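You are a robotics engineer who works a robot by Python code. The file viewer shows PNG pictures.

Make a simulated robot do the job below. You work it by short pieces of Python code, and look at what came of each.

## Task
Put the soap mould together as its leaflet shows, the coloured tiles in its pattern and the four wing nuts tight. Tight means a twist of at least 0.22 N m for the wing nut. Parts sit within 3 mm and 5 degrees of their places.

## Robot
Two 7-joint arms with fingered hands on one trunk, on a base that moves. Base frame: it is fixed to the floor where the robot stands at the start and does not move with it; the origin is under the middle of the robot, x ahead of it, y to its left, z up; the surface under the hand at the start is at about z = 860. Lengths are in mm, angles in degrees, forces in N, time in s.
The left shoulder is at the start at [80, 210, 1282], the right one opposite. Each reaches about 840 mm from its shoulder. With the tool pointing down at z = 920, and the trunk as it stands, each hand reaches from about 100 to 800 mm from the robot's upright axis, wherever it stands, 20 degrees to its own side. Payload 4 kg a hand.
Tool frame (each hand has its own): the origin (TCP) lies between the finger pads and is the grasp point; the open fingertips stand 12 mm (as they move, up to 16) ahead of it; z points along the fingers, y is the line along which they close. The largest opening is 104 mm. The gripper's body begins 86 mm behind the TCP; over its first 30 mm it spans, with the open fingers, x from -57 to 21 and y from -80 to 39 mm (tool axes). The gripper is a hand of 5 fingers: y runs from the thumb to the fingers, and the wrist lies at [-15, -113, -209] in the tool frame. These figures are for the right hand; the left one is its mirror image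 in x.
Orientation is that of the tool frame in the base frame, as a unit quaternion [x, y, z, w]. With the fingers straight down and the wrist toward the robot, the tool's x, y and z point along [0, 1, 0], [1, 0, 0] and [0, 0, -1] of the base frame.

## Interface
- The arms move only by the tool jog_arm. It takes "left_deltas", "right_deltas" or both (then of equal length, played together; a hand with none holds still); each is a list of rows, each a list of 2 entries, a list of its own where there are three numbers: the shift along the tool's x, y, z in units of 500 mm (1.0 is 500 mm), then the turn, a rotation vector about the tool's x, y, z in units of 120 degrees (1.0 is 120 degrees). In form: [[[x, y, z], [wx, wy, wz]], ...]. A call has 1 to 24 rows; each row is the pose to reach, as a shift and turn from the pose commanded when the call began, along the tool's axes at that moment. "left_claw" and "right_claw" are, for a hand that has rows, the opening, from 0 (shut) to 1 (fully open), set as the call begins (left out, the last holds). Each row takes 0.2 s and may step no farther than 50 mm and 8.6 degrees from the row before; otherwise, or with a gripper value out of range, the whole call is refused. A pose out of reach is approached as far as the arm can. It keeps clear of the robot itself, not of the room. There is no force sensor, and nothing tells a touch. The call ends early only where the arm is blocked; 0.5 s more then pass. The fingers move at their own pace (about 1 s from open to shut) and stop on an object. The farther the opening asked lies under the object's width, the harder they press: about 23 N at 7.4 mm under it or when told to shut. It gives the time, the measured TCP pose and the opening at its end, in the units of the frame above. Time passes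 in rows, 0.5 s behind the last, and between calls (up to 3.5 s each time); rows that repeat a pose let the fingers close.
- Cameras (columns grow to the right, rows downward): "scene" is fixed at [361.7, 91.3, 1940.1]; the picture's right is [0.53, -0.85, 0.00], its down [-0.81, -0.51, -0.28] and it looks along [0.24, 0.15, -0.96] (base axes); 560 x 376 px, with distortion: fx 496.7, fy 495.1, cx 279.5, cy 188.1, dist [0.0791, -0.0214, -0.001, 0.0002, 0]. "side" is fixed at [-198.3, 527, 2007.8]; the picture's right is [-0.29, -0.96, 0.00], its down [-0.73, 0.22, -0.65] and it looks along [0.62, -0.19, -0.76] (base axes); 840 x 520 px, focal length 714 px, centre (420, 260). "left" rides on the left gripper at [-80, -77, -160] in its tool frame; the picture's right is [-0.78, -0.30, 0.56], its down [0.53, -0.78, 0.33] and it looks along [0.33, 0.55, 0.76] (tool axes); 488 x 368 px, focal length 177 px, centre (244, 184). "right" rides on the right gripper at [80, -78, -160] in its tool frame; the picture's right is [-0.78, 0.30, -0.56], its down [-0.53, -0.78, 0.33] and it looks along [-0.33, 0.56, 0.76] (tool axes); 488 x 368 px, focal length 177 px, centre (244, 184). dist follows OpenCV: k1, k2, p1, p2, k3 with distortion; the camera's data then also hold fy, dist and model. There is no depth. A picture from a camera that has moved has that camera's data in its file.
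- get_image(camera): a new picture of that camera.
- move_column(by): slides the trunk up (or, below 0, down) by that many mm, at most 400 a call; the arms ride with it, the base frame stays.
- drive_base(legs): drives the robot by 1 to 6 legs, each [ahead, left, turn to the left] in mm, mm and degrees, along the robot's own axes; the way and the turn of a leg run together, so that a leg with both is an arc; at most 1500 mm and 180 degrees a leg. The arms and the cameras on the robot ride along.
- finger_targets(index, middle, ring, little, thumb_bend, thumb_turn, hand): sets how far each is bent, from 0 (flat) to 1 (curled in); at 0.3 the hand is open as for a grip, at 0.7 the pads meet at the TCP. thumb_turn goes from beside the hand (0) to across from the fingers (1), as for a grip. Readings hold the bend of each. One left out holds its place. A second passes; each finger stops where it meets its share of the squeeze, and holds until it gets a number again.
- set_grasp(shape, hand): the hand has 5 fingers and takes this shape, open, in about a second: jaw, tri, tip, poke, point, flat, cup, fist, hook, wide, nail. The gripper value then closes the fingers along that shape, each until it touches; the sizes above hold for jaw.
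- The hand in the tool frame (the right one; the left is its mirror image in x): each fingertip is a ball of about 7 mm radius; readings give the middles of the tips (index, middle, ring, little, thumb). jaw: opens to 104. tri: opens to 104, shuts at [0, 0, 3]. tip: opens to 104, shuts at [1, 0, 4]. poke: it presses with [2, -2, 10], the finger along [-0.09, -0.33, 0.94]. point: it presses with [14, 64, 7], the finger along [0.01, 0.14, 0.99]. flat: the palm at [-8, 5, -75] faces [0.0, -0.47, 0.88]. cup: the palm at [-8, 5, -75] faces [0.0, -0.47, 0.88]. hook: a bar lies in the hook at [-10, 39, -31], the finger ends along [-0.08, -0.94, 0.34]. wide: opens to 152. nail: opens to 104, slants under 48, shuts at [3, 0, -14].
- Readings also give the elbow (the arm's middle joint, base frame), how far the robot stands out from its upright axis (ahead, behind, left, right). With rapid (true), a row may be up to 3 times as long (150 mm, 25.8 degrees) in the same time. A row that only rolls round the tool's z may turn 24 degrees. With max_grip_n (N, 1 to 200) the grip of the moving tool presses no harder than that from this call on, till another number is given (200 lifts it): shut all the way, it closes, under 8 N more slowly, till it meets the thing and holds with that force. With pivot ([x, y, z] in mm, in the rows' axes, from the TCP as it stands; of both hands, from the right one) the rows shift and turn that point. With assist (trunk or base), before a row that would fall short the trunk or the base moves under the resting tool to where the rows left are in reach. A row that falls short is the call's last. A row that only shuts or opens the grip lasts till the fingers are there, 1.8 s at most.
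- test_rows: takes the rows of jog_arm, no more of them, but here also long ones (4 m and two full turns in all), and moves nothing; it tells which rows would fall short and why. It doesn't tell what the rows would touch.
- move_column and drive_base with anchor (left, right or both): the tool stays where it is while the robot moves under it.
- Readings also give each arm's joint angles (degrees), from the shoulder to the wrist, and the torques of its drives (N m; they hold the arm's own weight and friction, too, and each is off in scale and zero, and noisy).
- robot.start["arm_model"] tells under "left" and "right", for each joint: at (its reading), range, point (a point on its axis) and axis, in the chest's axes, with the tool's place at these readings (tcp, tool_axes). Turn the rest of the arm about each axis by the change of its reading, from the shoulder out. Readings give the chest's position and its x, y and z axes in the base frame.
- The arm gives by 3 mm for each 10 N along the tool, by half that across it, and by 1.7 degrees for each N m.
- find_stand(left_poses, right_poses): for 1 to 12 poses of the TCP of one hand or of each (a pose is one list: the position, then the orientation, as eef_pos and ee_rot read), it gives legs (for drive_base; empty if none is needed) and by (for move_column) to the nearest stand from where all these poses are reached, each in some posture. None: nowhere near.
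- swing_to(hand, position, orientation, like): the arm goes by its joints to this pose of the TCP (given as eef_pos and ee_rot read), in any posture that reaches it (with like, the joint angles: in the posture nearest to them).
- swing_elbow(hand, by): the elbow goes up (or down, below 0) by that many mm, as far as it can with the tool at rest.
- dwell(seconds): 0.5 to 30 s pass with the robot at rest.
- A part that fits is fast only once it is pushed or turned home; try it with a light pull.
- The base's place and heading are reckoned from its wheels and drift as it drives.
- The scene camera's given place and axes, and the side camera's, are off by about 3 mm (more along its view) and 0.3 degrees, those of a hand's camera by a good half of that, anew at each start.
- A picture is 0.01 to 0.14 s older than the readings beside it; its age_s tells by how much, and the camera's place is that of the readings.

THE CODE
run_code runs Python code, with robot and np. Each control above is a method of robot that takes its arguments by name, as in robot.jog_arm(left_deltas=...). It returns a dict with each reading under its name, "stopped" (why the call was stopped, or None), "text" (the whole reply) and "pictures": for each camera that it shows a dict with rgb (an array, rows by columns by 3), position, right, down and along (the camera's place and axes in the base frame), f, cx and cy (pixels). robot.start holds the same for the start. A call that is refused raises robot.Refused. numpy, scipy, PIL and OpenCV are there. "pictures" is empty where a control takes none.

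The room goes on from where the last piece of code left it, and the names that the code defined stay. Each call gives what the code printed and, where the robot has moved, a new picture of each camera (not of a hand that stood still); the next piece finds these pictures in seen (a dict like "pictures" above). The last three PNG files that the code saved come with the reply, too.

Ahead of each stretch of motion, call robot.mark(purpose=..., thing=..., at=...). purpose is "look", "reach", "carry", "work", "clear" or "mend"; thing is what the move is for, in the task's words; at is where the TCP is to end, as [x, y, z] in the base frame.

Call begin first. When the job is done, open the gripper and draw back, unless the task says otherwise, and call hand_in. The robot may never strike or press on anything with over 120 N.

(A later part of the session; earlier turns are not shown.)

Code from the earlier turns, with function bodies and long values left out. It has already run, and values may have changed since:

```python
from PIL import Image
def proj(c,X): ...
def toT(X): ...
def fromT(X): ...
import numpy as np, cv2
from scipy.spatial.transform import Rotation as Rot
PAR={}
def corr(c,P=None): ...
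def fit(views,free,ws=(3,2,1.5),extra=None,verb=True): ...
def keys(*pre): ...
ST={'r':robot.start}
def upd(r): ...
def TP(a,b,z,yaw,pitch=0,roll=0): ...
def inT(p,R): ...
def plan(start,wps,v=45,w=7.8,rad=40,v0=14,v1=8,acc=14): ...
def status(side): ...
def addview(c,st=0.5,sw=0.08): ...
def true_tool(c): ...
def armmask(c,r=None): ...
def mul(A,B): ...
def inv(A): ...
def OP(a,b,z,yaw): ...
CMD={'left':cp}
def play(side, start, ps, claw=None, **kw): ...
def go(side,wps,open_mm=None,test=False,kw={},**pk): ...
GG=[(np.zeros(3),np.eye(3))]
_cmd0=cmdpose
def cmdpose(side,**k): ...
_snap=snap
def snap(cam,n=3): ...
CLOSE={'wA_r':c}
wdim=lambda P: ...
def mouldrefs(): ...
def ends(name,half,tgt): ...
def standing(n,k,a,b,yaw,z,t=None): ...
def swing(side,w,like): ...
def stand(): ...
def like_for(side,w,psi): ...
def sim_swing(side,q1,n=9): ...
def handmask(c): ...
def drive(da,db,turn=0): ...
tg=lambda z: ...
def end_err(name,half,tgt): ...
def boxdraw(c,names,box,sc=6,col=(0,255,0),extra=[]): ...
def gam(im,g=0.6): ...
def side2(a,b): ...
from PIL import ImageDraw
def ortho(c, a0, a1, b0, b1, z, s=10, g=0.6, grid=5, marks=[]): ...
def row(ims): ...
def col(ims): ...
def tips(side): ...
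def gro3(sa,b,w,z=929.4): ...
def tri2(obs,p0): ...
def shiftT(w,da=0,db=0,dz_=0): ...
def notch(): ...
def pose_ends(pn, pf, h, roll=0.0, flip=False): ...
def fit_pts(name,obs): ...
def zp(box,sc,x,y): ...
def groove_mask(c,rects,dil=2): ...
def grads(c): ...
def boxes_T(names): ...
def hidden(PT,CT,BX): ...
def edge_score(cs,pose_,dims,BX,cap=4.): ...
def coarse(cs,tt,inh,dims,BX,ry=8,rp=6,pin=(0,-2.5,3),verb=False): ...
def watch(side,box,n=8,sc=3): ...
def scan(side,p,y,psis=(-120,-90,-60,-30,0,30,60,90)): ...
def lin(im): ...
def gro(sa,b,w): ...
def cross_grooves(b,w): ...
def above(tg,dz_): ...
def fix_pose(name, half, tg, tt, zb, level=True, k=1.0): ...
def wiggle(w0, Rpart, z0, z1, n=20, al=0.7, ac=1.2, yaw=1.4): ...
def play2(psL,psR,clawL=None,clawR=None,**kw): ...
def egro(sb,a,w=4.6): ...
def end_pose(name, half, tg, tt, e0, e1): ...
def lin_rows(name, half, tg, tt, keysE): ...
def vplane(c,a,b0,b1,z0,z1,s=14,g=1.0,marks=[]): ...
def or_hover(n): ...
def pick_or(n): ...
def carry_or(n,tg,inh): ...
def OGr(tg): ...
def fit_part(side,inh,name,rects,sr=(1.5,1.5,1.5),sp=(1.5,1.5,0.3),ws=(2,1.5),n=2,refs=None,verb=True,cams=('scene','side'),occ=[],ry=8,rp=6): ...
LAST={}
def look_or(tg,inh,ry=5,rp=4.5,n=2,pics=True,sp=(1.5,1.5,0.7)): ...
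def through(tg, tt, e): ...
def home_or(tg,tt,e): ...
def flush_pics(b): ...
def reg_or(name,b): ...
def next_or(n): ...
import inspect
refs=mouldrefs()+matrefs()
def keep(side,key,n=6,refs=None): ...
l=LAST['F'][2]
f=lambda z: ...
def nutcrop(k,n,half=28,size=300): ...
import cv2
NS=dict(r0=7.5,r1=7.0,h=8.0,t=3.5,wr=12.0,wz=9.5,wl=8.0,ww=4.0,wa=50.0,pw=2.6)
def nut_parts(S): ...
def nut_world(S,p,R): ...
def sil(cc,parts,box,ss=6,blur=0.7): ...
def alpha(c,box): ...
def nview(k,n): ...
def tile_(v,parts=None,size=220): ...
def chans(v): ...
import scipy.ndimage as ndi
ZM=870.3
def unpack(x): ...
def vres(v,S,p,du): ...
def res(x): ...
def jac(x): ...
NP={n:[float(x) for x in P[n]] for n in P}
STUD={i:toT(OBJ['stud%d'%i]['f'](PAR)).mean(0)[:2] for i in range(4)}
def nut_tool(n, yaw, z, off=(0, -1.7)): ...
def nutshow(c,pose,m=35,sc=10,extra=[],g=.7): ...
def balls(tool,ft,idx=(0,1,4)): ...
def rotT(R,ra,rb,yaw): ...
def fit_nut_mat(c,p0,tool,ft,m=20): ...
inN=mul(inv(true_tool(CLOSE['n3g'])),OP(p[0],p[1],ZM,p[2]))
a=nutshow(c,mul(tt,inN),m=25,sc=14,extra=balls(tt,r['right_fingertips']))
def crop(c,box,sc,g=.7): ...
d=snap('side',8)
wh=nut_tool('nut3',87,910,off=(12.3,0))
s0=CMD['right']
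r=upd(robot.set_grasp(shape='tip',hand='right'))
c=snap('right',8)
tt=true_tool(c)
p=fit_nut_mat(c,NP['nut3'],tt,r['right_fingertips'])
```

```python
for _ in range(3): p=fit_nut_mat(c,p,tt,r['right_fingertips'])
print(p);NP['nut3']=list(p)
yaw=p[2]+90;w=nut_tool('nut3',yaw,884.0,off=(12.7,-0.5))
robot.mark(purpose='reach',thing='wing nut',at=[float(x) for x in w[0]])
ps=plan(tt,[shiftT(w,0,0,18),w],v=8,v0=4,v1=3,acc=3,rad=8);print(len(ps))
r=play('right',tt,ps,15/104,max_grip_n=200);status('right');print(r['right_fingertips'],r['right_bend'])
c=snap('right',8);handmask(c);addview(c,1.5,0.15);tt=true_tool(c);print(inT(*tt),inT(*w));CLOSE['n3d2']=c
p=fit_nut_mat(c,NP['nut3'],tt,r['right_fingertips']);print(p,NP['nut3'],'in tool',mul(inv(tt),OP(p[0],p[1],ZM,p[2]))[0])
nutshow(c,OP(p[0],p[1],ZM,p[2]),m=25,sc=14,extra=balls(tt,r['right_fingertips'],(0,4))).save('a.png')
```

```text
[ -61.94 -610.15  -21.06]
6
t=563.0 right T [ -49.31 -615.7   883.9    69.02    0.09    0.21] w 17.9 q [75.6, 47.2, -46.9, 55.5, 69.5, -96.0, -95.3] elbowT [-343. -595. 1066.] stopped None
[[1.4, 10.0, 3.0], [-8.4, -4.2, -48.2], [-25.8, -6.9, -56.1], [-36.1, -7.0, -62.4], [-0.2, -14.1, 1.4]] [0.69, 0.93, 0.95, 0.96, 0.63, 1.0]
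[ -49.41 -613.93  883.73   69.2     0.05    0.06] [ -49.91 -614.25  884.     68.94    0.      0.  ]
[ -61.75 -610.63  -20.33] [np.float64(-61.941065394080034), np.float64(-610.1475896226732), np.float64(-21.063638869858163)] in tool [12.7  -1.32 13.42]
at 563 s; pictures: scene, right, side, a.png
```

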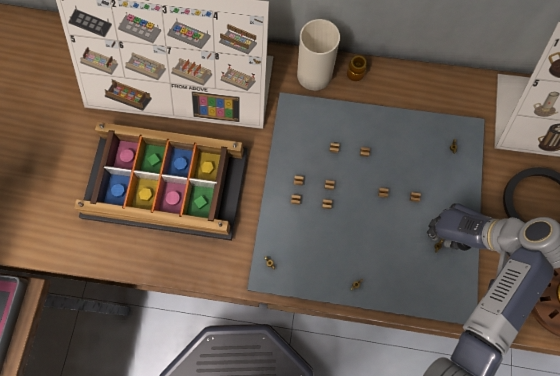

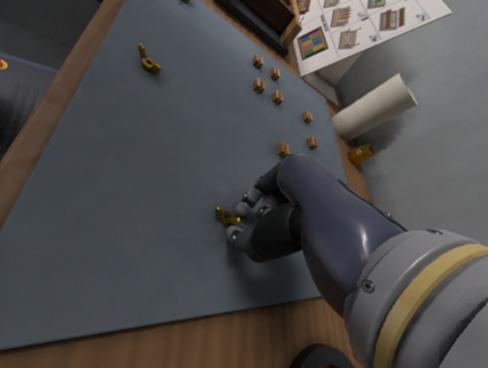

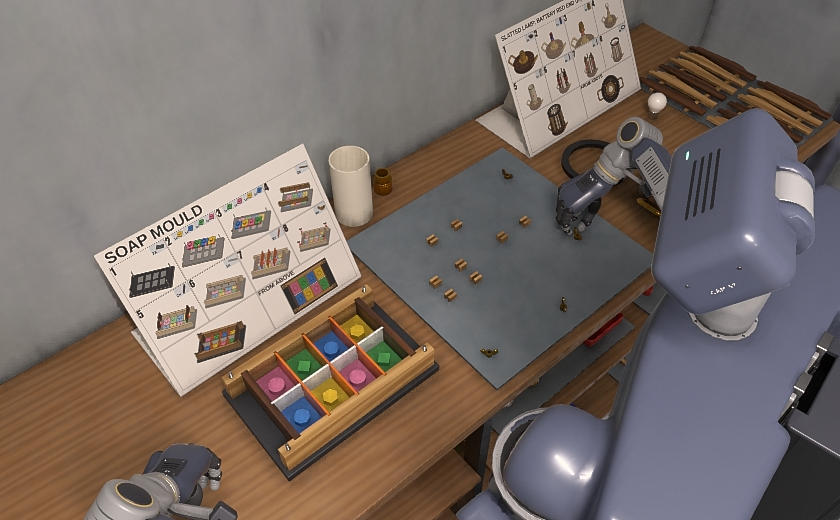

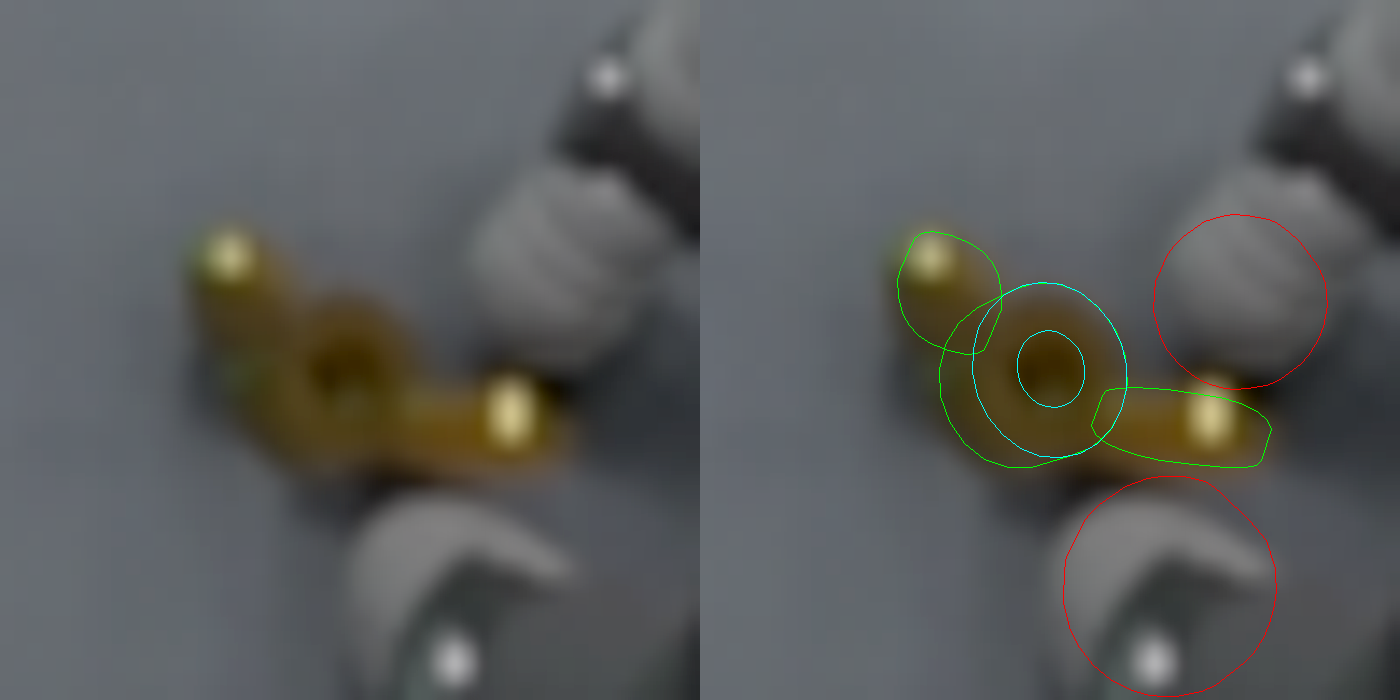

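```python
s0=CMD['right']
r=play('right',s0,[shiftT(s0,0,0,-0.7)]*4,0,max_grip_n=7.5);status('right');print(r['right_fingertips'],r['right_bend'],r['right_joint torques'],inT(*CMD['right']))
c=snap('right',8);handmask(c);addview(c,1.5,0.15);tt=true_tool(c);print(inT(*tt));CLOSE['n3g2']=c
p=fit_nut_mat(c,p,tt,r['right_fingertips']);inN=mul(inv(tt),OP(p[0],p[1],ZM,p[2]));print(p,'in tool',inN[0])
nutshow(c,OP(p[0],p[1],ZM,p[2]),m=25,sc=14,extra=balls(tt,r['right_fingertips'],(0,4))).save('a.png')
```

```text
t=565.1 right T [ -49.31 -615.7   883.4    69.02    0.19    0.17] w 6.0 q [75.6, 47.2, -46.9, 55.4, 69.5, -95.9, -95.4] elbowT [-343. -595. 1066.] stopped None
[[1.6, 4.9, 3.6], [-9.1, -2.6, -56.3], [-23.7, -6.8, -62.7], [-35.2, -6.8, -68.3], [0.5, -8.0, 1.6]] [0.71, 0.99, 1.0, 1.0, 0.68, 1.0] [-0.4, 10.11, 1.16, 4.29, 0.97, -0.13, -0.05] [ -49.74 -615.22  882.56   69.03    0.1     0.17]
[ -49.38 -613.96  883.25   69.2     0.06    0.05]
[ -62.25 -610.51  -15.44] in tool [13.26 -1.36 12.94]
at 565 s; pictures: scene, right, side, a.png
```

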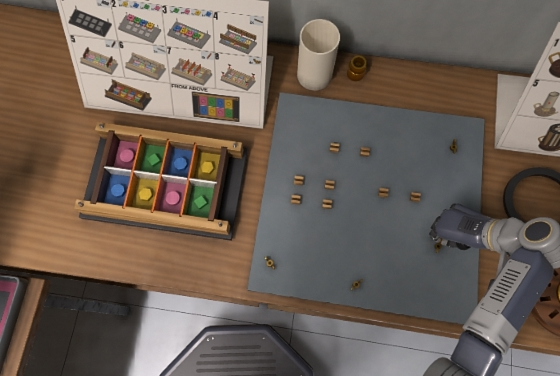

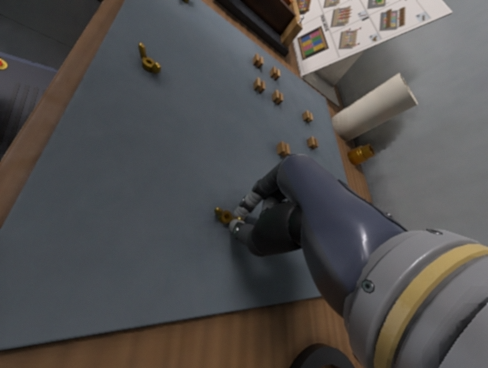

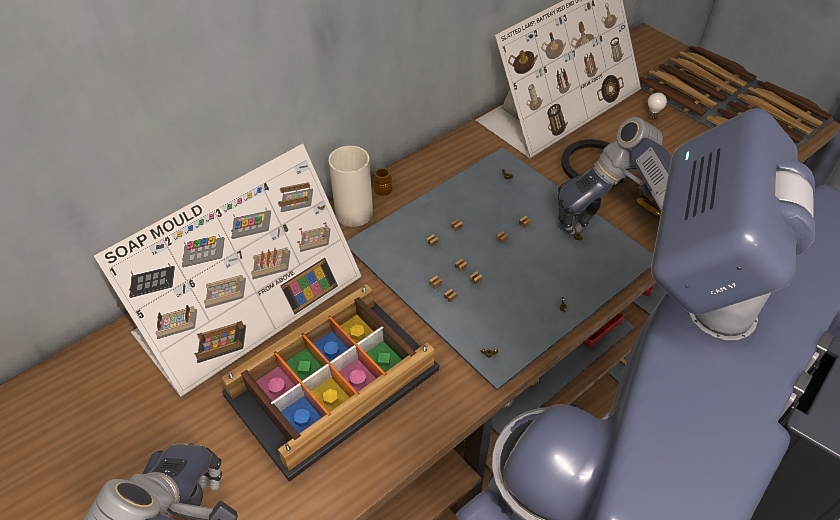

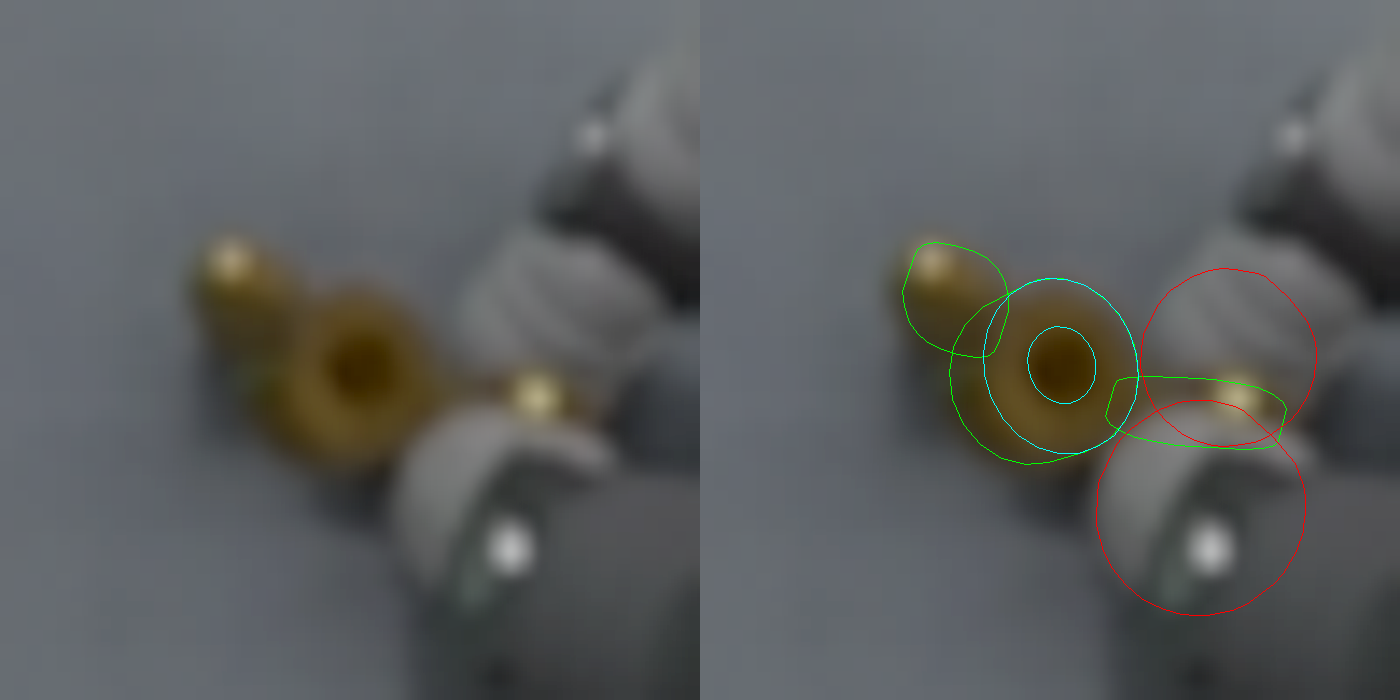

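```python
robot.mark(purpose='carry',thing='wing nut',at=[float(x) for x in TP(*STUD[3],954,100)[0]])
s0=CMD['right']
r=play('right',s0,[shiftT(s0,0,0,d) for d in (3,9,17)]);status('right');print(r['right_fingertips'],r['right_bend'],r['right_joint torques'],inT(*CMD['right']))
c=snap('right',8);handmask(c);addview(c,1.5,0.15);tt=true_tool(c);print(inT(*tt));CLOSE['n3l2']=c
nutshow(c,mul(tt,inN),m=25,sc=14,extra=balls(tt,r['right_fingertips'],(0,4))).save('a.png')
row([nutshow(snap(k,8),mul(tt,inN),m=16,sc=12) for k in('scene','side')]).save('b.png')
```

```text
t=566.2 right T [ -50.43 -614.01  898.3    69.02    0.09    0.21] w 6.1 q [76.0, 47.8, -46.4, 57.7, 69.8, -97.8, -93.5] elbowT [-342. -600. 1070.] stopped None
[[1.6, 4.9, 3.6], [-9.8, -2.0, -59.3], [-25.4, -5.2, -65.2], [-36.9, -4.5, -70.8], [0.5, -8.0, 1.6]] [0.71, 1.0, 1.0, 1.0, 0.68, 1.0] [-0.06, 10.29, 1.35, 4.55, 0.98, -0.22, -0.03] [ -49.74 -615.22  899.56   69.03    0.1     0.17]
[ -52.06 -614.75  898.79   69.13   -0.04    0.21]
at 566 s; pictures: scene, right, side, a.png, b.png
```

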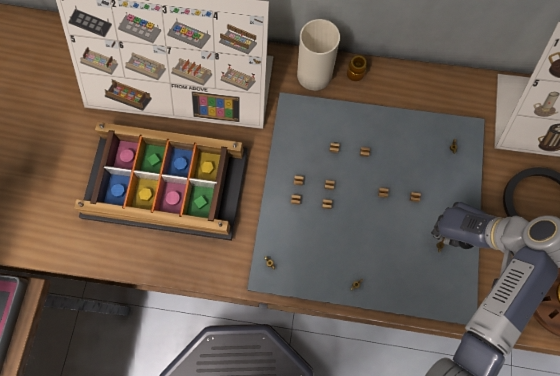

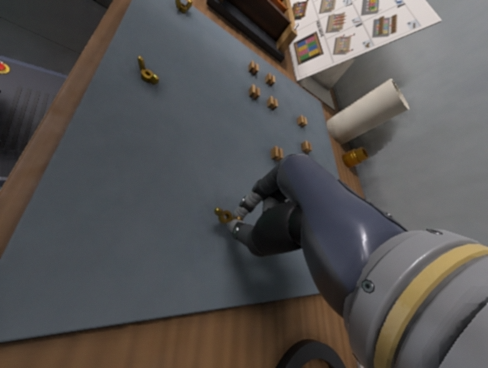

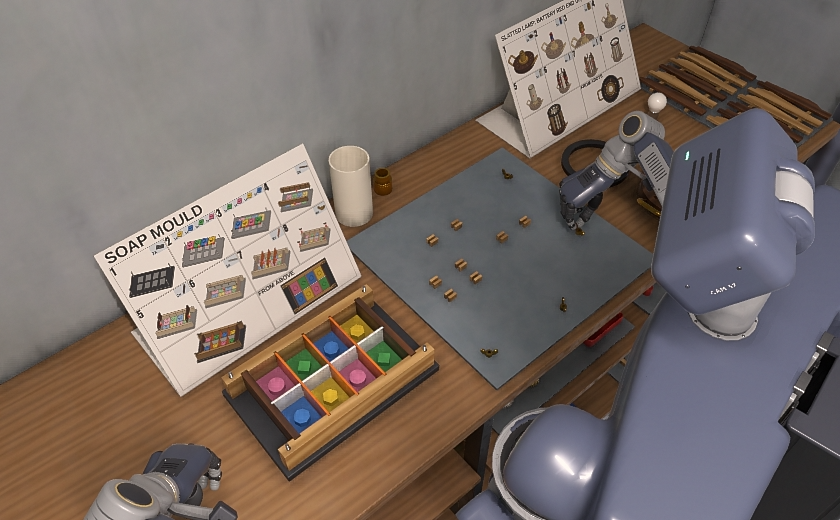

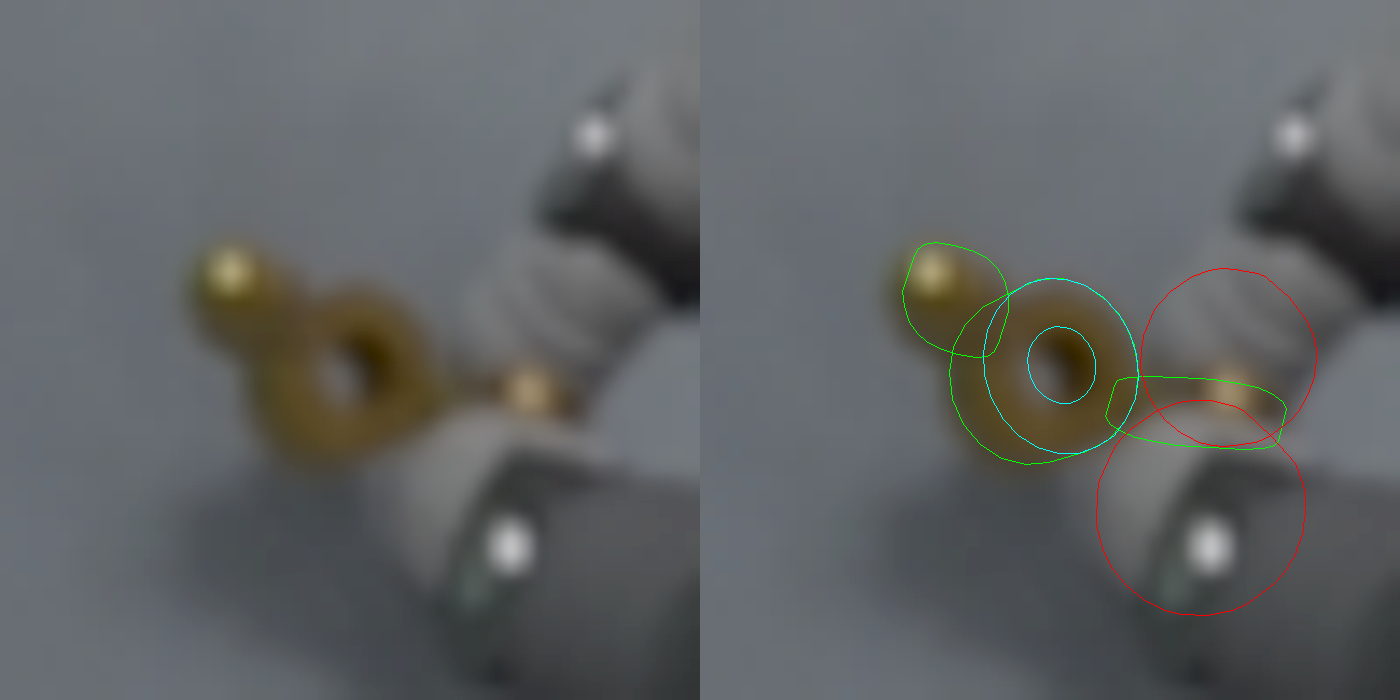

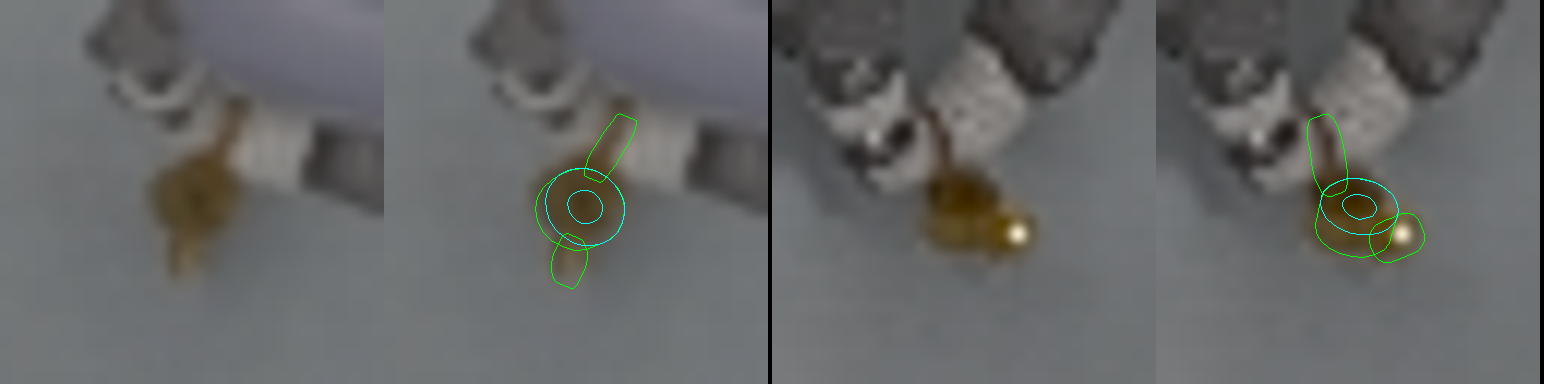

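```python
NS['rb']=2.9
TH24=np.linspace(0,2*np.pi,28,endpoint=False)
def poly_mask(cc,P,box,ss):
    W,H=box[2]-box[0],box[3]-box[1];u=(proj(cc,P)-box[:2]+.5)*ss-.5;h=cv2.convexHull(u.astype(np.float32)).reshape(-1,2)
    m=np.zeros((H*ss,W*ss),np.uint8);cv2.fillConvexPoly(m,np.round(h*16).astype(np.int32),255,cv2.LINE_AA,4);m=m.astype(np.float32)/255
    return m
def nut_layers(cc,S,pose,box,blur=.6,ss=8):
    p,R=pose;circ=lambda r,z:np.c_[r*np.cos(TH24),r*np.sin(TH24),z+0*TH24]@R.T+p
    parts=nut_world(S,p,R);pm=lambda P:poly_mask(cc,P,box,ss)
    hub=pm(parts[0]);top=pm(circ(S['r1'],S['h']));bt=pm(circ(S['rb'],S['h']));bb=pm(circ(S['rb'],0));wa=pm(parts[1]);wb=pm(parts[2])
    nw=(1-wa)*(1-wb);L=[np.clip(hub-top,0,1)*nw,np.clip(top-bt,0,1)*nw,bt*(1-bb)*nw,wa,wb*(1-wa)]
    W,H=box[2]-box[0],box[3]-box[1]
    return np.stack([cv2.resize(cv2.GaussianBlur(l,(0,0),blur*ss),(W,H),interpolation=cv2.INTER_AREA) for l in L],-1)
def mkview(c,pose,occ=[],m_mm=23,blur=None,wt=1.,free=0.):
    cc=corr(c,PAR);P=pose[0]+pose[1]@[0,0,7.];u=proj(cc,P)[0];dep=(P-cc['position'])@cc['along'];m=int(m_mm*cc['f']/dep);box=np.array([int(u[0])-m,int(u[1])-m,int(u[0])+m,int(u[1])+m])
    x=np.asarray(c.get('f32',c['rgb'])).astype(float)[box[1]:box[3],box[0]:box[2]]
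    blur=blur or {'right':.75,'left':.6,'scene':.65,'side':.5}[c['name']]
    L=nut_layers(cc,NS,pose,box,blur).sum(-1);near=ndi.binary_dilation(L>.3,iterations=3);near=ndi.binary_fill_holes(near)
    o=np.zeros(L.shape)
    for P_ in occ: o=np.maximum(o,sil(cc,[P_],box,blur=.4))
    w=near&~ndi.binary_dilation(o>.3,iterations=1)
    return dict(c=c,cc=cc,box=box,x=x,w=w,blur=blur,wt=wt,free=free,rw=np.ones(w.sum()))
def vres2(v,S,pose,du=(0,0),upd_=False):
    cc=dict(v['cc']);cc['cx']=cc['cx']+du[0];cc['cy']=cc['cy']+du[1]
    L=nut_layers(cc,S,pose,v['box'],v['blur']);bg=1-L.sum(-1);H,W=bg.shape;yy,xx=np.mgrid[:H,:W];yy=yy/H-.5;xx=xx/W-.5
    A=np.concatenate([L,np.stack([bg,bg*xx,bg*yy],-1)],-1)[v['w']];y=v['x'][v['w']]
    y=np.c_[y[:,2],(y[:,0]-y[:,2])*0.8,y.mean(1)*0.4];rw=v['rw'][:,None]
    reg=np.zeros((4,8));reg[0,[0,1]]=[.15,-.15];reg[1,[2,1]]=[.1,-.1];reg[2,[3,0]]=[.2,-.2];reg[3,[4,0]]=[.2,-.2]
    co=np.linalg.lstsq(np.r_[A*rw,reg],np.r_[y*rw,np.zeros((4,3))],rcond=None)[0];e=(A@co-y)
    if upd_: v['rw']=1/np.sqrt(1+(np.linalg.norm(e,axis=1)/12)**4);v['syn']=L
    return (e*rw).ravel()*v['wt']/6
def dpose(p0,x): return (p0[0]+p0[1]@x[:3],p0[1]@Rot.from_rotvec(np.radians(x[3:6])).as_matrix())
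def fit_nut6(V,pose0,sp=(1,1,1),sr=(6,6,6),it=5,extra=None,verb=True):
    nf=[i for i,v in enumerate(V) if v['free']];x=np.zeros(6+2*len(nf));sg=np.r_[sp,sr,np.repeat([V[i]['free'] for i in nf],2)];st=np.r_[[.15]*3,[1.]*3,[.1]*(2*len(nf))]
    def res(x,u=False):
        P=dpose(pose0,x);o=[vres2(v,NS,P,x[6+2*nf.index(i):8+2*nf.index(i)] if i in nf else (0,0),u) for i,v in enumerate(V)]
        return np.concatenate(o+[x/sg]+([extra(P)] if extra else []))
    for k in range(it):
        res(x,True);r0=res(x);J=np.stack([(res(x+d)-res(x-d))/(2*d.sum()) for d in np.diag(st)],1);Hh=J.T@J;x=x-np.linalg.solve(Hh,J.T@r0)
    sd=np.sqrt(np.diag(np.linalg.inv(Hh)))*2
    if verb: print('dx',x.round(2),'sd',sd[:6].round(2),'rms',np.sqrt((r0**2).mean()).round(2))
    for j,i in enumerate(nf): V[i]['du']=x[6+2*j:8+2*j]
    return dpose(pose0,x)
def fingers_occ(tool,ft,idx=(0,4)):
    o=[];U=np.random.RandomState(0).randn(200,3);U/=np.linalg.norm(U,axis=1)[:,None]
    for i in idx:
        sg=-1 if i==4 else 1;p0=np.array(ft[i]);p1=p0+np.array([0,sg*.62,-.78])*30;r_=8.3 if i==4 else 6.5
        o.append(np.r_[U*r_+p0,U*(r_+2)+p1]@tool[1].T+tool[0])
    return o
def nut_in(tool,pose):
    i=mul(inv(tool),pose);ax=-i[1][:,2];wx=i[1][:,0]*np.sign(i[1][0,0]);return np.r_[i[0],np.degrees([np.arctan2(ax[0],ax[2]),np.arctan2(ax[1],ax[2]),np.arctan2(wx[1],wx[0])])].round(2)
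def showv(V,pose,size=420):
    o=[]
    for v in V:
        b=v['box'];sc=size/(b[2]-b[0]);im=gam(Image.fromarray(np.clip(v['x'],0,255).astype(np.uint8)).resize((size,size),Image.BICUBIC),.7);ov=Image.fromarray((np.asarray(im)*(.55+.45*cv2.resize(v['w'].astype(np.float32),(size,size),interpolation=0))[...,None]).astype(np.uint8));dr=ImageDraw.Draw(ov)
        f=lambda P:(proj(v['cc'],P)+v.get('du',0)-b[:2]+.5)*sc
        for P in nut_world(NS,*pose): h=cv2.convexHull(f(P).astype(np.float32)).reshape(-1,2);dr.line([tuple(q) for q in np.r_[h,h[:1]]],fill=(0,255,0))
        for r_,z_,cl in ((NS['rb'],NS['h'],(0,255,255)),(NS['r1'],NS['h'],(0,255,255)),(NS['rb'],0,(255,0,255))):
            q=f(pose[0]+np.c_[r_*np.cos(TH24),r_*np.sin(TH24),z_+0*TH24]@pose[1].T);dr.line([tuple(a) for a in np.r_[q,q[:1]]],fill=cl)
        for P in v.get('ex',[]): h=cv2.convexHull(f(P).astype(np.float32)).reshape(-1,2);dr.line([tuple(q) for q in np.r_[h,h[:1]]],fill=(255,0,0))
        o.append(col([im,ov]))
    return row(o)
ft=r['right_fingertips'];pose=mul(tt,inN);occ=fingers_occ(tt,ft)
sc_,sd_=snap('scene',10),snap('side',10);CLOSE['sc_n3l']=sc_;CLOSE['sd_n3l']=sd_
V=[mkview(c,pose,occ),mkview(sc_,pose,occ,free=.7),mkview(sd_,pose,occ,free=.7)]
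print(nut_in(tt,pose));pz=fit_nut6(V,pose,sp=(.8,.8,.5));print(nut_in(tt,pz));showv(V,pz).save('a.png')
# check on the picture where the nut stood free on the mat
c2=CLOSE['n3h2'];p2=OP(*NP['nut3'][:2],ZM,NP['nut3'][2]);V2=[mkview(c2,p2)];q=fit_nut6(V2,p2,sp=(1,1,.2));showv(V2,q).save('b.png')
```

```text
[13.26 -1.36 12.94  0.04 -0.07 -5.35]
dx [ 0.32 -0.38 -0.33  1.64 -2.99 -1.63 -0.11 -0.87 -0.82 -0.31] sd [0.38 0.34 0.79 1.41 0.8  1.07] rms 0.46
[12.91 -1.71 13.27 -2.82  1.8  -3.68]
dx [-0.25 -1.31 -0.17 -3.72  0.15 -0.25] sd [0.2  0.23 0.38 1.02 1.19 0.9 ] rms 0.49
at 566 s; pictures: a.png, b.png
```

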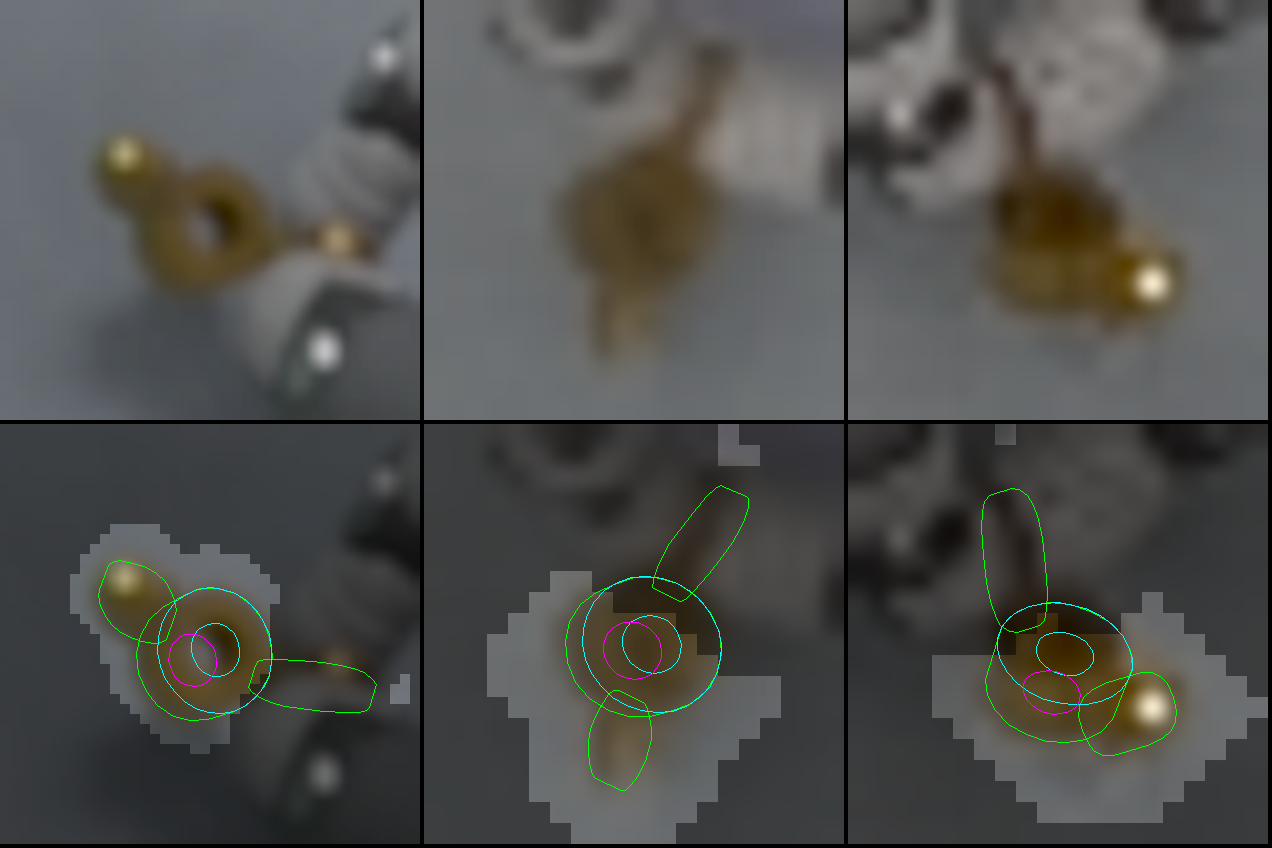

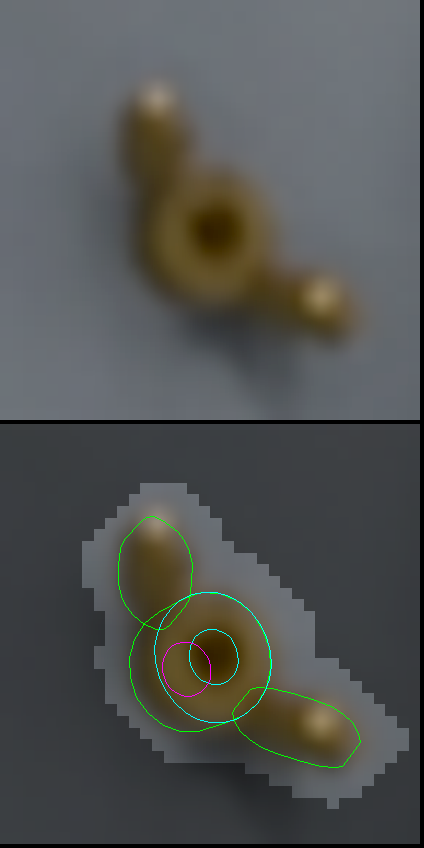

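```python
def nutpose_in(x,y,z,tx,ty,yw):
    R=Rot.from_rotvec(np.radians([-ty,tx,0])).as_matrix()@Rot.from_rotvec(np.radians([0,0,yw])).as_matrix()@np.diag([1.,-1,-1]);return (np.array([x,y,z],float),R)
inN=nutpose_in(13.0,-1.6,13.1,-1.8,1.2,-4.2);print(nut_in((np.zeros(3),np.eye(3)),inN))
def on_stud(i,zb,yaw,inN,da=0,db=0):
    # tool pose with the nut upright, its bottom at zb on stud i; yaw = that of the tool
    yw=nut_in((np.zeros(3),np.eye(3)),inN)[5]
    return mul(OP(STUD[i][0]+da,STUD[i][1]+db,zb,yaw+90-yw),inv(inN))
wt=on_stud(3,955,100,inN);print(inT(*wt));c0=inT(*CMD['right'])
wps=[TP(c0[0],c0[1]+10,990,c0[3]),shiftT(wt,0,-10,28),wt]
r=go('right',wps+[on_stud(3,941,y,inN) for y in (100,60,20,-20,-60)],test=True)
robot.mark(purpose='carry',thing='wing nut',at=[float(x) for x in on_stud(3,942,100,inN)[0]])
r=go('right',wps,v0=8,v1=5,acc=10,rad=35);print(r['right_fingertips'],r['right_joint torques'])
def look_nut(side,n=6,refs=None):
    c=snap(side,n);handmask(c);addview(c,1.5,0.15);refs=refs or mouldrefs()
    sd,GS=fit([(c,refs,refs)],keys(c['vid']+'.'),ws=(4,2.5,1.5),verb=False);tt=true_tool(c);print('true',inT(*tt),'cmd',inT(*CMD[side]));return c,tt
def studpts(i,z0=929.4,z1=942.95,r=3): return fromT(np.r_[np.c_[STUD[i][0]+r*np.cos(TH24),STUD[i][1]+r*np.sin(TH24),z0+0*TH24],np.c_[STUD[i][0]+r*np.cos(TH24),STUD[i][1]+r*np.sin(TH24),z1+0*TH24]])
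c,tt=look_nut('right');pose=mul(tt,inN);print('nut',toT(pose[0])-[*STUD[3],0])
nutshow(c,pose,m=25,sc=14,extra=[studpts(3)]).save('a.png')
l=snap('left',8);handmask(l);addview(l,1.5,0.15);armmask(l);refs=mouldrefs();fit([(l,refs,refs)],keys(l['vid']+'.'),ws=(4,2.5,1.5),verb=False)
row([nutshow(k,pose,m=16,sc=12,extra=[studpts(3)]) for k in(snap('scene',8),snap('side',8))]).save('b.png');nutshow(l,pose,m=16,sc=16,extra=[studpts(3)]).save('c.png')
```

```text
[13.   -1.6  13.1  -1.8   1.2  -4.18]
[ -82.74 -144.16  967.65  100.     -1.56   -1.49]
36 rows: every row is in reach
Traceback (most recent call last):
  File "code182", line 12, in <module>
    r=go('right',wps,v0=8,v1=5,acc=10,rad=35);print(r['right_fingertips'],r['right_joint torques'])
  File "code35", line 20, in go
    r=play(side,start,ps,None if open_mm is None else open_mm/104,**kw);status(side);return r
                                                                        ~~~~~~^^^^^^
TypeError: 'tuple' object is not callable
at 571 s; pictures: scene, right, side
```

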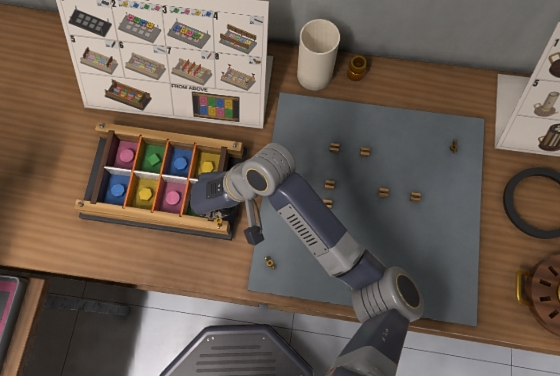

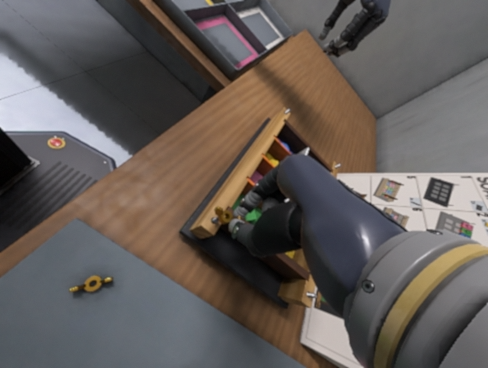

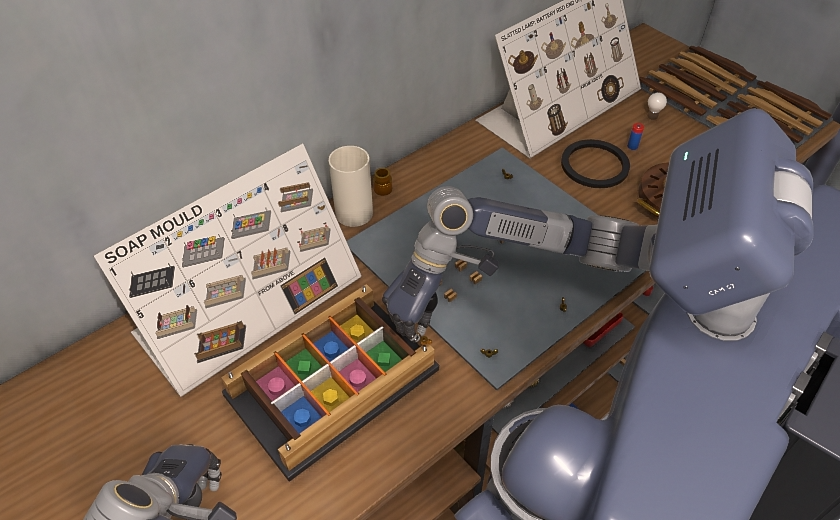

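```python
import dis,types
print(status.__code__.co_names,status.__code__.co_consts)
mine={'S','P','o','res','jac','sil','alpha','crop','balls','keep','V','V2','q','f','pose','occ','x0','steps','DU','VW','NV','SK','unpack','vres','chans','tile_','views','t0','pp','pz','p2','c2','rotT','dpose','mkview','showv','NS','NP','ZM','time','ndi','im','ims','g','T_','F_','am','mk','old','olds','nview','s0','k','w','wt','wh','yaw','mid','m','E'}
def names(co):
    s=set(i.argval for i in dis.get_instructions(co) if i.opname=='LOAD_GLOBAL')
    for k_ in co.co_consts:
        if isinstance(k_,types.CodeType): s|=names(k_)
    return s
for n_,f_ in list(globals().items()):
    if isinstance(f_,types.FunctionType) and f_.__code__.co_filename.startswith('code'):
        num=int(f_.__code__.co_filename[4:]);hit=names(f_.__code__)&mine
        if hit and num<160: print(n_,f_.__code__.co_filename,hit)
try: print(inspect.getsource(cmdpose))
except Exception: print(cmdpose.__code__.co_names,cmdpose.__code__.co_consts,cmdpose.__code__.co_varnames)
for i_ in dis.get_instructions(status):
    if i_.opname not in('CACHE',): print(i_.opname,i_.argrepr,end=' | ')
```

```text
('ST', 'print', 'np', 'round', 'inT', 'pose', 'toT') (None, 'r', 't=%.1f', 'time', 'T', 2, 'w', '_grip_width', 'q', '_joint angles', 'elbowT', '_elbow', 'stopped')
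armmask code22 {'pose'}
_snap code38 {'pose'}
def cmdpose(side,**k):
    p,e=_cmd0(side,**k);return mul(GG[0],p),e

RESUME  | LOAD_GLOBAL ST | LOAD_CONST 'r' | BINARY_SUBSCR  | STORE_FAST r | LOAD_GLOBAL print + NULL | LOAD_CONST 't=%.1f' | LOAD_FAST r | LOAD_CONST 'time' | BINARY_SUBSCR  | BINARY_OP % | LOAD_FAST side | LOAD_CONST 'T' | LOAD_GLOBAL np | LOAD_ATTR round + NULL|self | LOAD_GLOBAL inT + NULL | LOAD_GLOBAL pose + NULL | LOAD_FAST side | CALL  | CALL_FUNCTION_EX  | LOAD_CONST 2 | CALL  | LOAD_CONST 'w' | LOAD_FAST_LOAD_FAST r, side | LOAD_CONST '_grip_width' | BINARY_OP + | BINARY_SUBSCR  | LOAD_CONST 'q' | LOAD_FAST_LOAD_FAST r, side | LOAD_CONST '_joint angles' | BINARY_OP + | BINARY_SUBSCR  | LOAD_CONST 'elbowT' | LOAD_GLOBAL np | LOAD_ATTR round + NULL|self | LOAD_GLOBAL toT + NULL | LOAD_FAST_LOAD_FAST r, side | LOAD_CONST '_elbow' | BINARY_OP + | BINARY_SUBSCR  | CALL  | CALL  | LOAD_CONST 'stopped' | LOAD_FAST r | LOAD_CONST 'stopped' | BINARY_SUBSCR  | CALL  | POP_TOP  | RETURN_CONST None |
at 571 s; pictures: none, as the robot has not moved
```

```python
def short(fn):
    print(fn.__name__,[ (i_.opname[:9],i_.argrepr) for i_ in dis.get_instructions(fn) if i_.opname.startswith(('LOAD','STORE','BINARY_OP'))])
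short(_snap);short(_cmd0);short(upd)
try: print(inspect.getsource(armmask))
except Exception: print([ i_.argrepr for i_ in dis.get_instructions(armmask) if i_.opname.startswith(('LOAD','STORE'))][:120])
import gc
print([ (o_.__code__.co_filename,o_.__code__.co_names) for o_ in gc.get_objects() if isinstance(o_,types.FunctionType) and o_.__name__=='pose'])
print(GG)
```

```text
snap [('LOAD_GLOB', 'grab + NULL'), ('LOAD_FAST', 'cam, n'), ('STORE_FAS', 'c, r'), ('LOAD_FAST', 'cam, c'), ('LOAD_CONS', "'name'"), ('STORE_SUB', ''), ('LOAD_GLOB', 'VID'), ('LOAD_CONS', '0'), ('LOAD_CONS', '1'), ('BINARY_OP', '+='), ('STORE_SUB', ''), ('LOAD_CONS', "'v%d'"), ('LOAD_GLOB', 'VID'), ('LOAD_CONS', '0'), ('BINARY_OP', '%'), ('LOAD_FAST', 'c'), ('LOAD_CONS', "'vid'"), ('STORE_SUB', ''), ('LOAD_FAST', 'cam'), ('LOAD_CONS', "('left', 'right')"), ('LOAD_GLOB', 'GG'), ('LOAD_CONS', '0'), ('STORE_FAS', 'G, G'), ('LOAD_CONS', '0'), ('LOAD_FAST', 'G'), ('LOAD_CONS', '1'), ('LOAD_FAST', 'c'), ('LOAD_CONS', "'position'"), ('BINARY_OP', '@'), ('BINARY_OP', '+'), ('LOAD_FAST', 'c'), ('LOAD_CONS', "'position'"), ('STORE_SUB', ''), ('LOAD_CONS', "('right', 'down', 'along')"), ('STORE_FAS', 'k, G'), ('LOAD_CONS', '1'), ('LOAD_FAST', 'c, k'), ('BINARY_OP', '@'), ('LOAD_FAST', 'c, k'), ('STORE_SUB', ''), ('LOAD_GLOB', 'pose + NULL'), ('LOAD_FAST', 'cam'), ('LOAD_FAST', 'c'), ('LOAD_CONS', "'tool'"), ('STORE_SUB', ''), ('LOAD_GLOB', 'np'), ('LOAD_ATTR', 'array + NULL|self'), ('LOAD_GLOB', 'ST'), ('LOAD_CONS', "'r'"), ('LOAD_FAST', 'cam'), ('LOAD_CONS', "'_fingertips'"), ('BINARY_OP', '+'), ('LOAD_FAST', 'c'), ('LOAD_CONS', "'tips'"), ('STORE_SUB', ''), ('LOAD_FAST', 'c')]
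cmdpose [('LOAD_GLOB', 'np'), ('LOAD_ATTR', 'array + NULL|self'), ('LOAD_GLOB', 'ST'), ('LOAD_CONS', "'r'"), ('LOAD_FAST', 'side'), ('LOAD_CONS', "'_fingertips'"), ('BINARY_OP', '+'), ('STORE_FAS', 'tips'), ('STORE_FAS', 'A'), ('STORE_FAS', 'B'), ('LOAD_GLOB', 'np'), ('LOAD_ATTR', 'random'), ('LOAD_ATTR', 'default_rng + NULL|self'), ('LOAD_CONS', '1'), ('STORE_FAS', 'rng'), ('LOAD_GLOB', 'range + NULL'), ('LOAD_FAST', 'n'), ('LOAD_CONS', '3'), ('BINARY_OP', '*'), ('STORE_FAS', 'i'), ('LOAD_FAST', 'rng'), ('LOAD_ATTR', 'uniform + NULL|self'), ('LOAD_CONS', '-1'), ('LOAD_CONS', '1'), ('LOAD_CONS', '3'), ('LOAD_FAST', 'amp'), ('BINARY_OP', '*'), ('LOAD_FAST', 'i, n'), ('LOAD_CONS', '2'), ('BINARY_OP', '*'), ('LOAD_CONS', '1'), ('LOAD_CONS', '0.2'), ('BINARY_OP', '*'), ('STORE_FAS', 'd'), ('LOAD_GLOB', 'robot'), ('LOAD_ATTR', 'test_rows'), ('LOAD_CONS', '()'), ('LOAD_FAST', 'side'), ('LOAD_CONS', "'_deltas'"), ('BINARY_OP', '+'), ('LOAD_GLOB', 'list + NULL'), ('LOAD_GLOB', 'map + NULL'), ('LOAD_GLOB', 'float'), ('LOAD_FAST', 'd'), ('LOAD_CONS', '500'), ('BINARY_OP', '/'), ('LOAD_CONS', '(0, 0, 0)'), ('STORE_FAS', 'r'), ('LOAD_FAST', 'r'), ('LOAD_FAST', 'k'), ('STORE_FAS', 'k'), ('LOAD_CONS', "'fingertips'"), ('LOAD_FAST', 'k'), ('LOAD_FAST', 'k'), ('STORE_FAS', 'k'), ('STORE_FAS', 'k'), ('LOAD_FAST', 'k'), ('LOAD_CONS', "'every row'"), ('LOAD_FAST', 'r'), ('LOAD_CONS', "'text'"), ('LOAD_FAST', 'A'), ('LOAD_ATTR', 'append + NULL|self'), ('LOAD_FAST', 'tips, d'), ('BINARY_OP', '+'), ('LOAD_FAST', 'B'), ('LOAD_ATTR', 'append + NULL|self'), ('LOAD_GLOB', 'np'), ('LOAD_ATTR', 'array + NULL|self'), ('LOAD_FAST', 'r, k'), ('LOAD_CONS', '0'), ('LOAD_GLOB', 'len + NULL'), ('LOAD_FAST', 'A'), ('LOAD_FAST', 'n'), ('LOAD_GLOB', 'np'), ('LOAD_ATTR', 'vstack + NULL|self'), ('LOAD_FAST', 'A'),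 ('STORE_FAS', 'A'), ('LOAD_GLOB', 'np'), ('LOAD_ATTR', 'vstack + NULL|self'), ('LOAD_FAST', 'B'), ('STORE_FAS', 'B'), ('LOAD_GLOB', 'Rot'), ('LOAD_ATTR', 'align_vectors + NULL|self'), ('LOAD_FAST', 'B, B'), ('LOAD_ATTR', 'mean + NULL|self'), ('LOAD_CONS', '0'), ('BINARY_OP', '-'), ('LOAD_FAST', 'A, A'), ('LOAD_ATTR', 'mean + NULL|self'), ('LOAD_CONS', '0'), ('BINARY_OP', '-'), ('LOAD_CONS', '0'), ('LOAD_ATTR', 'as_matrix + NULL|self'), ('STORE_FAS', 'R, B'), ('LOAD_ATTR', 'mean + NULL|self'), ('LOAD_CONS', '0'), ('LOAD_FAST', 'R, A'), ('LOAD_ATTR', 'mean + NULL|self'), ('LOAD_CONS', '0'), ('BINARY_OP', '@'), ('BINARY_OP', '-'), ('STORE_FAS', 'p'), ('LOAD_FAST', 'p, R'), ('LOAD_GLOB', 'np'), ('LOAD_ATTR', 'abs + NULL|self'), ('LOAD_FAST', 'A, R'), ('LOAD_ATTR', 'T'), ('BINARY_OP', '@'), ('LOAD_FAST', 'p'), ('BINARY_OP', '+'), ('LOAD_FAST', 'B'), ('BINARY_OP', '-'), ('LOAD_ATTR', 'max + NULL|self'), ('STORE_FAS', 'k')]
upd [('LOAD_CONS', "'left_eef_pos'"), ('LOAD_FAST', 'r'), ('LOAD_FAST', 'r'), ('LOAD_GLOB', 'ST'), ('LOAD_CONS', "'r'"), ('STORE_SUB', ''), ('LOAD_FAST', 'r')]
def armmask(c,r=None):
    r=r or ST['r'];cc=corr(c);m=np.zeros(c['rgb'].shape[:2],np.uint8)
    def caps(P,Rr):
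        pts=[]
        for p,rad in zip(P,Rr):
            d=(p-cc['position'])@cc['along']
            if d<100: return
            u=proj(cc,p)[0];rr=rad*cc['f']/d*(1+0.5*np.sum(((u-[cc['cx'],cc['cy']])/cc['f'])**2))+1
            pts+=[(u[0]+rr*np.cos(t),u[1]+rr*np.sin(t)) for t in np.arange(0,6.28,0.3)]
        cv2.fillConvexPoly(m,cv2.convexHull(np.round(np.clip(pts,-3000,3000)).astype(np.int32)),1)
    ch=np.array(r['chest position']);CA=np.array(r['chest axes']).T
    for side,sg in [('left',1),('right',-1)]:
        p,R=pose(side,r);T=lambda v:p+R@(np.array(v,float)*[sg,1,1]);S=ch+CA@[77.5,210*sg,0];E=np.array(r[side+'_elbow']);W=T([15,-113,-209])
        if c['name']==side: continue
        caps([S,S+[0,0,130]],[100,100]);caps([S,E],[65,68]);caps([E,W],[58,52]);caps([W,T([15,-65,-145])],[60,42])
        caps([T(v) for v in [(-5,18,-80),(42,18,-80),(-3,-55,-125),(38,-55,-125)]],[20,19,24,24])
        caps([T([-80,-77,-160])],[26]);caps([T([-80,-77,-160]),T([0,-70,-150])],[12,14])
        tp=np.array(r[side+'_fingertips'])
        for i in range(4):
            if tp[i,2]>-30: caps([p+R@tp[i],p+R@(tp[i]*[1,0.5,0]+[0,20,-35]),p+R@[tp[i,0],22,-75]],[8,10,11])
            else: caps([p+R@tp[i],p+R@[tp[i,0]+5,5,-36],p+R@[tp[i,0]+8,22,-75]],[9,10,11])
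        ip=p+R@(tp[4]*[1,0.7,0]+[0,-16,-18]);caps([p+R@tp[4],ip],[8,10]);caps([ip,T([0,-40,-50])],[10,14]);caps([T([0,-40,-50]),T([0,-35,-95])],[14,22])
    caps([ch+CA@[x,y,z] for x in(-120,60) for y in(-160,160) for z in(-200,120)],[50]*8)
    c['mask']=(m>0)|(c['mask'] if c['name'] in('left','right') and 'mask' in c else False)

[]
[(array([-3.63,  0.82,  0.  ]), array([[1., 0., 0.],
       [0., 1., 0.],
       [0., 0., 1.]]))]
at 571 s; pictures: none, as the robot has not moved
```

```python
def pose(side,r=None):
    r=r or ST['r'];return mul(GG[0],(np.array(r[side+'_eef_pos'],float),Rot.from_quat(r[side+'_ee_rot']).as_matrix()))
print(inT(*pose('left')),inT(*LAST['F'][2]['read']));status('right');r=ST['r'];print(r['right_fingertips'],r['right_joint torques'])
def look_nut(side,n=6,refs=None):
    c=snap(side,n);handmask(c);addview(c,1.5,0.15);refs=refs or mouldrefs()
    sd,GS=fit([(c,refs,refs)],keys(c['vid']+'.'),ws=(4,2.5,1.5),verb=False);tt=true_tool(c);print('true',inT(*tt),'cmd',inT(*CMD[side]));return c,tt
def studpts(i,z0=929.4,z1=942.95,r=3): return fromT(np.r_[np.c_[STUD[i][0]+r*np.cos(TH24),STUD[i][1]+r*np.sin(TH24),z0+0*TH24],np.c_[STUD[i][0]+r*np.cos(TH24),STUD[i][1]+r*np.sin(TH24),z1+0*TH24]])
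def other_cam(side,n=8):
    l=snap(side,n);handmask(l);addview(l,1.5,0.15);armmask(l);refs=mouldrefs();fit([(l,refs,refs)],keys(l['vid']+'.'),ws=(4,2.5,1.5),verb=False);return l
c,tt=look_nut('right');npz=mul(tt,inN);print('nut',toT(npz[0])-[*STUD[3],0])
nutshow(c,npz,m=25,sc=14,extra=[studpts(3)]).save('a.png')
l=other_cam('left')
row([nutshow(k,npz,m=16,sc=12,extra=[studpts(3)]) for k in(snap('scene',8),snap('side',8))]).save('b.png');nutshow(l,npz,m=16,sc=16,extra=[studpts(3)]).save('c.png')
```

```text
[-129.81  289.58 1029.8   -45.01   -0.09   -0.13] [-131.03  289.02 1029.7   -44.85   -0.04    0.23]
t=570.7 right T [ -81.03 -144.69  967.     99.87   -1.57   -1.54] w 5.5 q [27.1, 48.8, -62.4, 85.5, 71.8, -83.8, -46.1] elbowT [-212. -481. 1078.] stopped None
[[1.6, 4.9, 3.6], [-9.8, -2.0, -59.3], [-25.4, -5.2, -65.2], [-36.9, -4.5, -70.8], [0.5, -8.0, 1.6]] [-0.28, 8.32, 2.52, 3.81, 0.79, 0.44, -0.08]
true [ -81.52 -142.98  968.54   99.56   -1.66   -1.43] cmd [ -82.74 -144.16  967.65  100.     -1.56   -1.49]
nut [  1.16   1.3  955.9 ]
at 571 s; pictures: a.png, b.png, c.png
```

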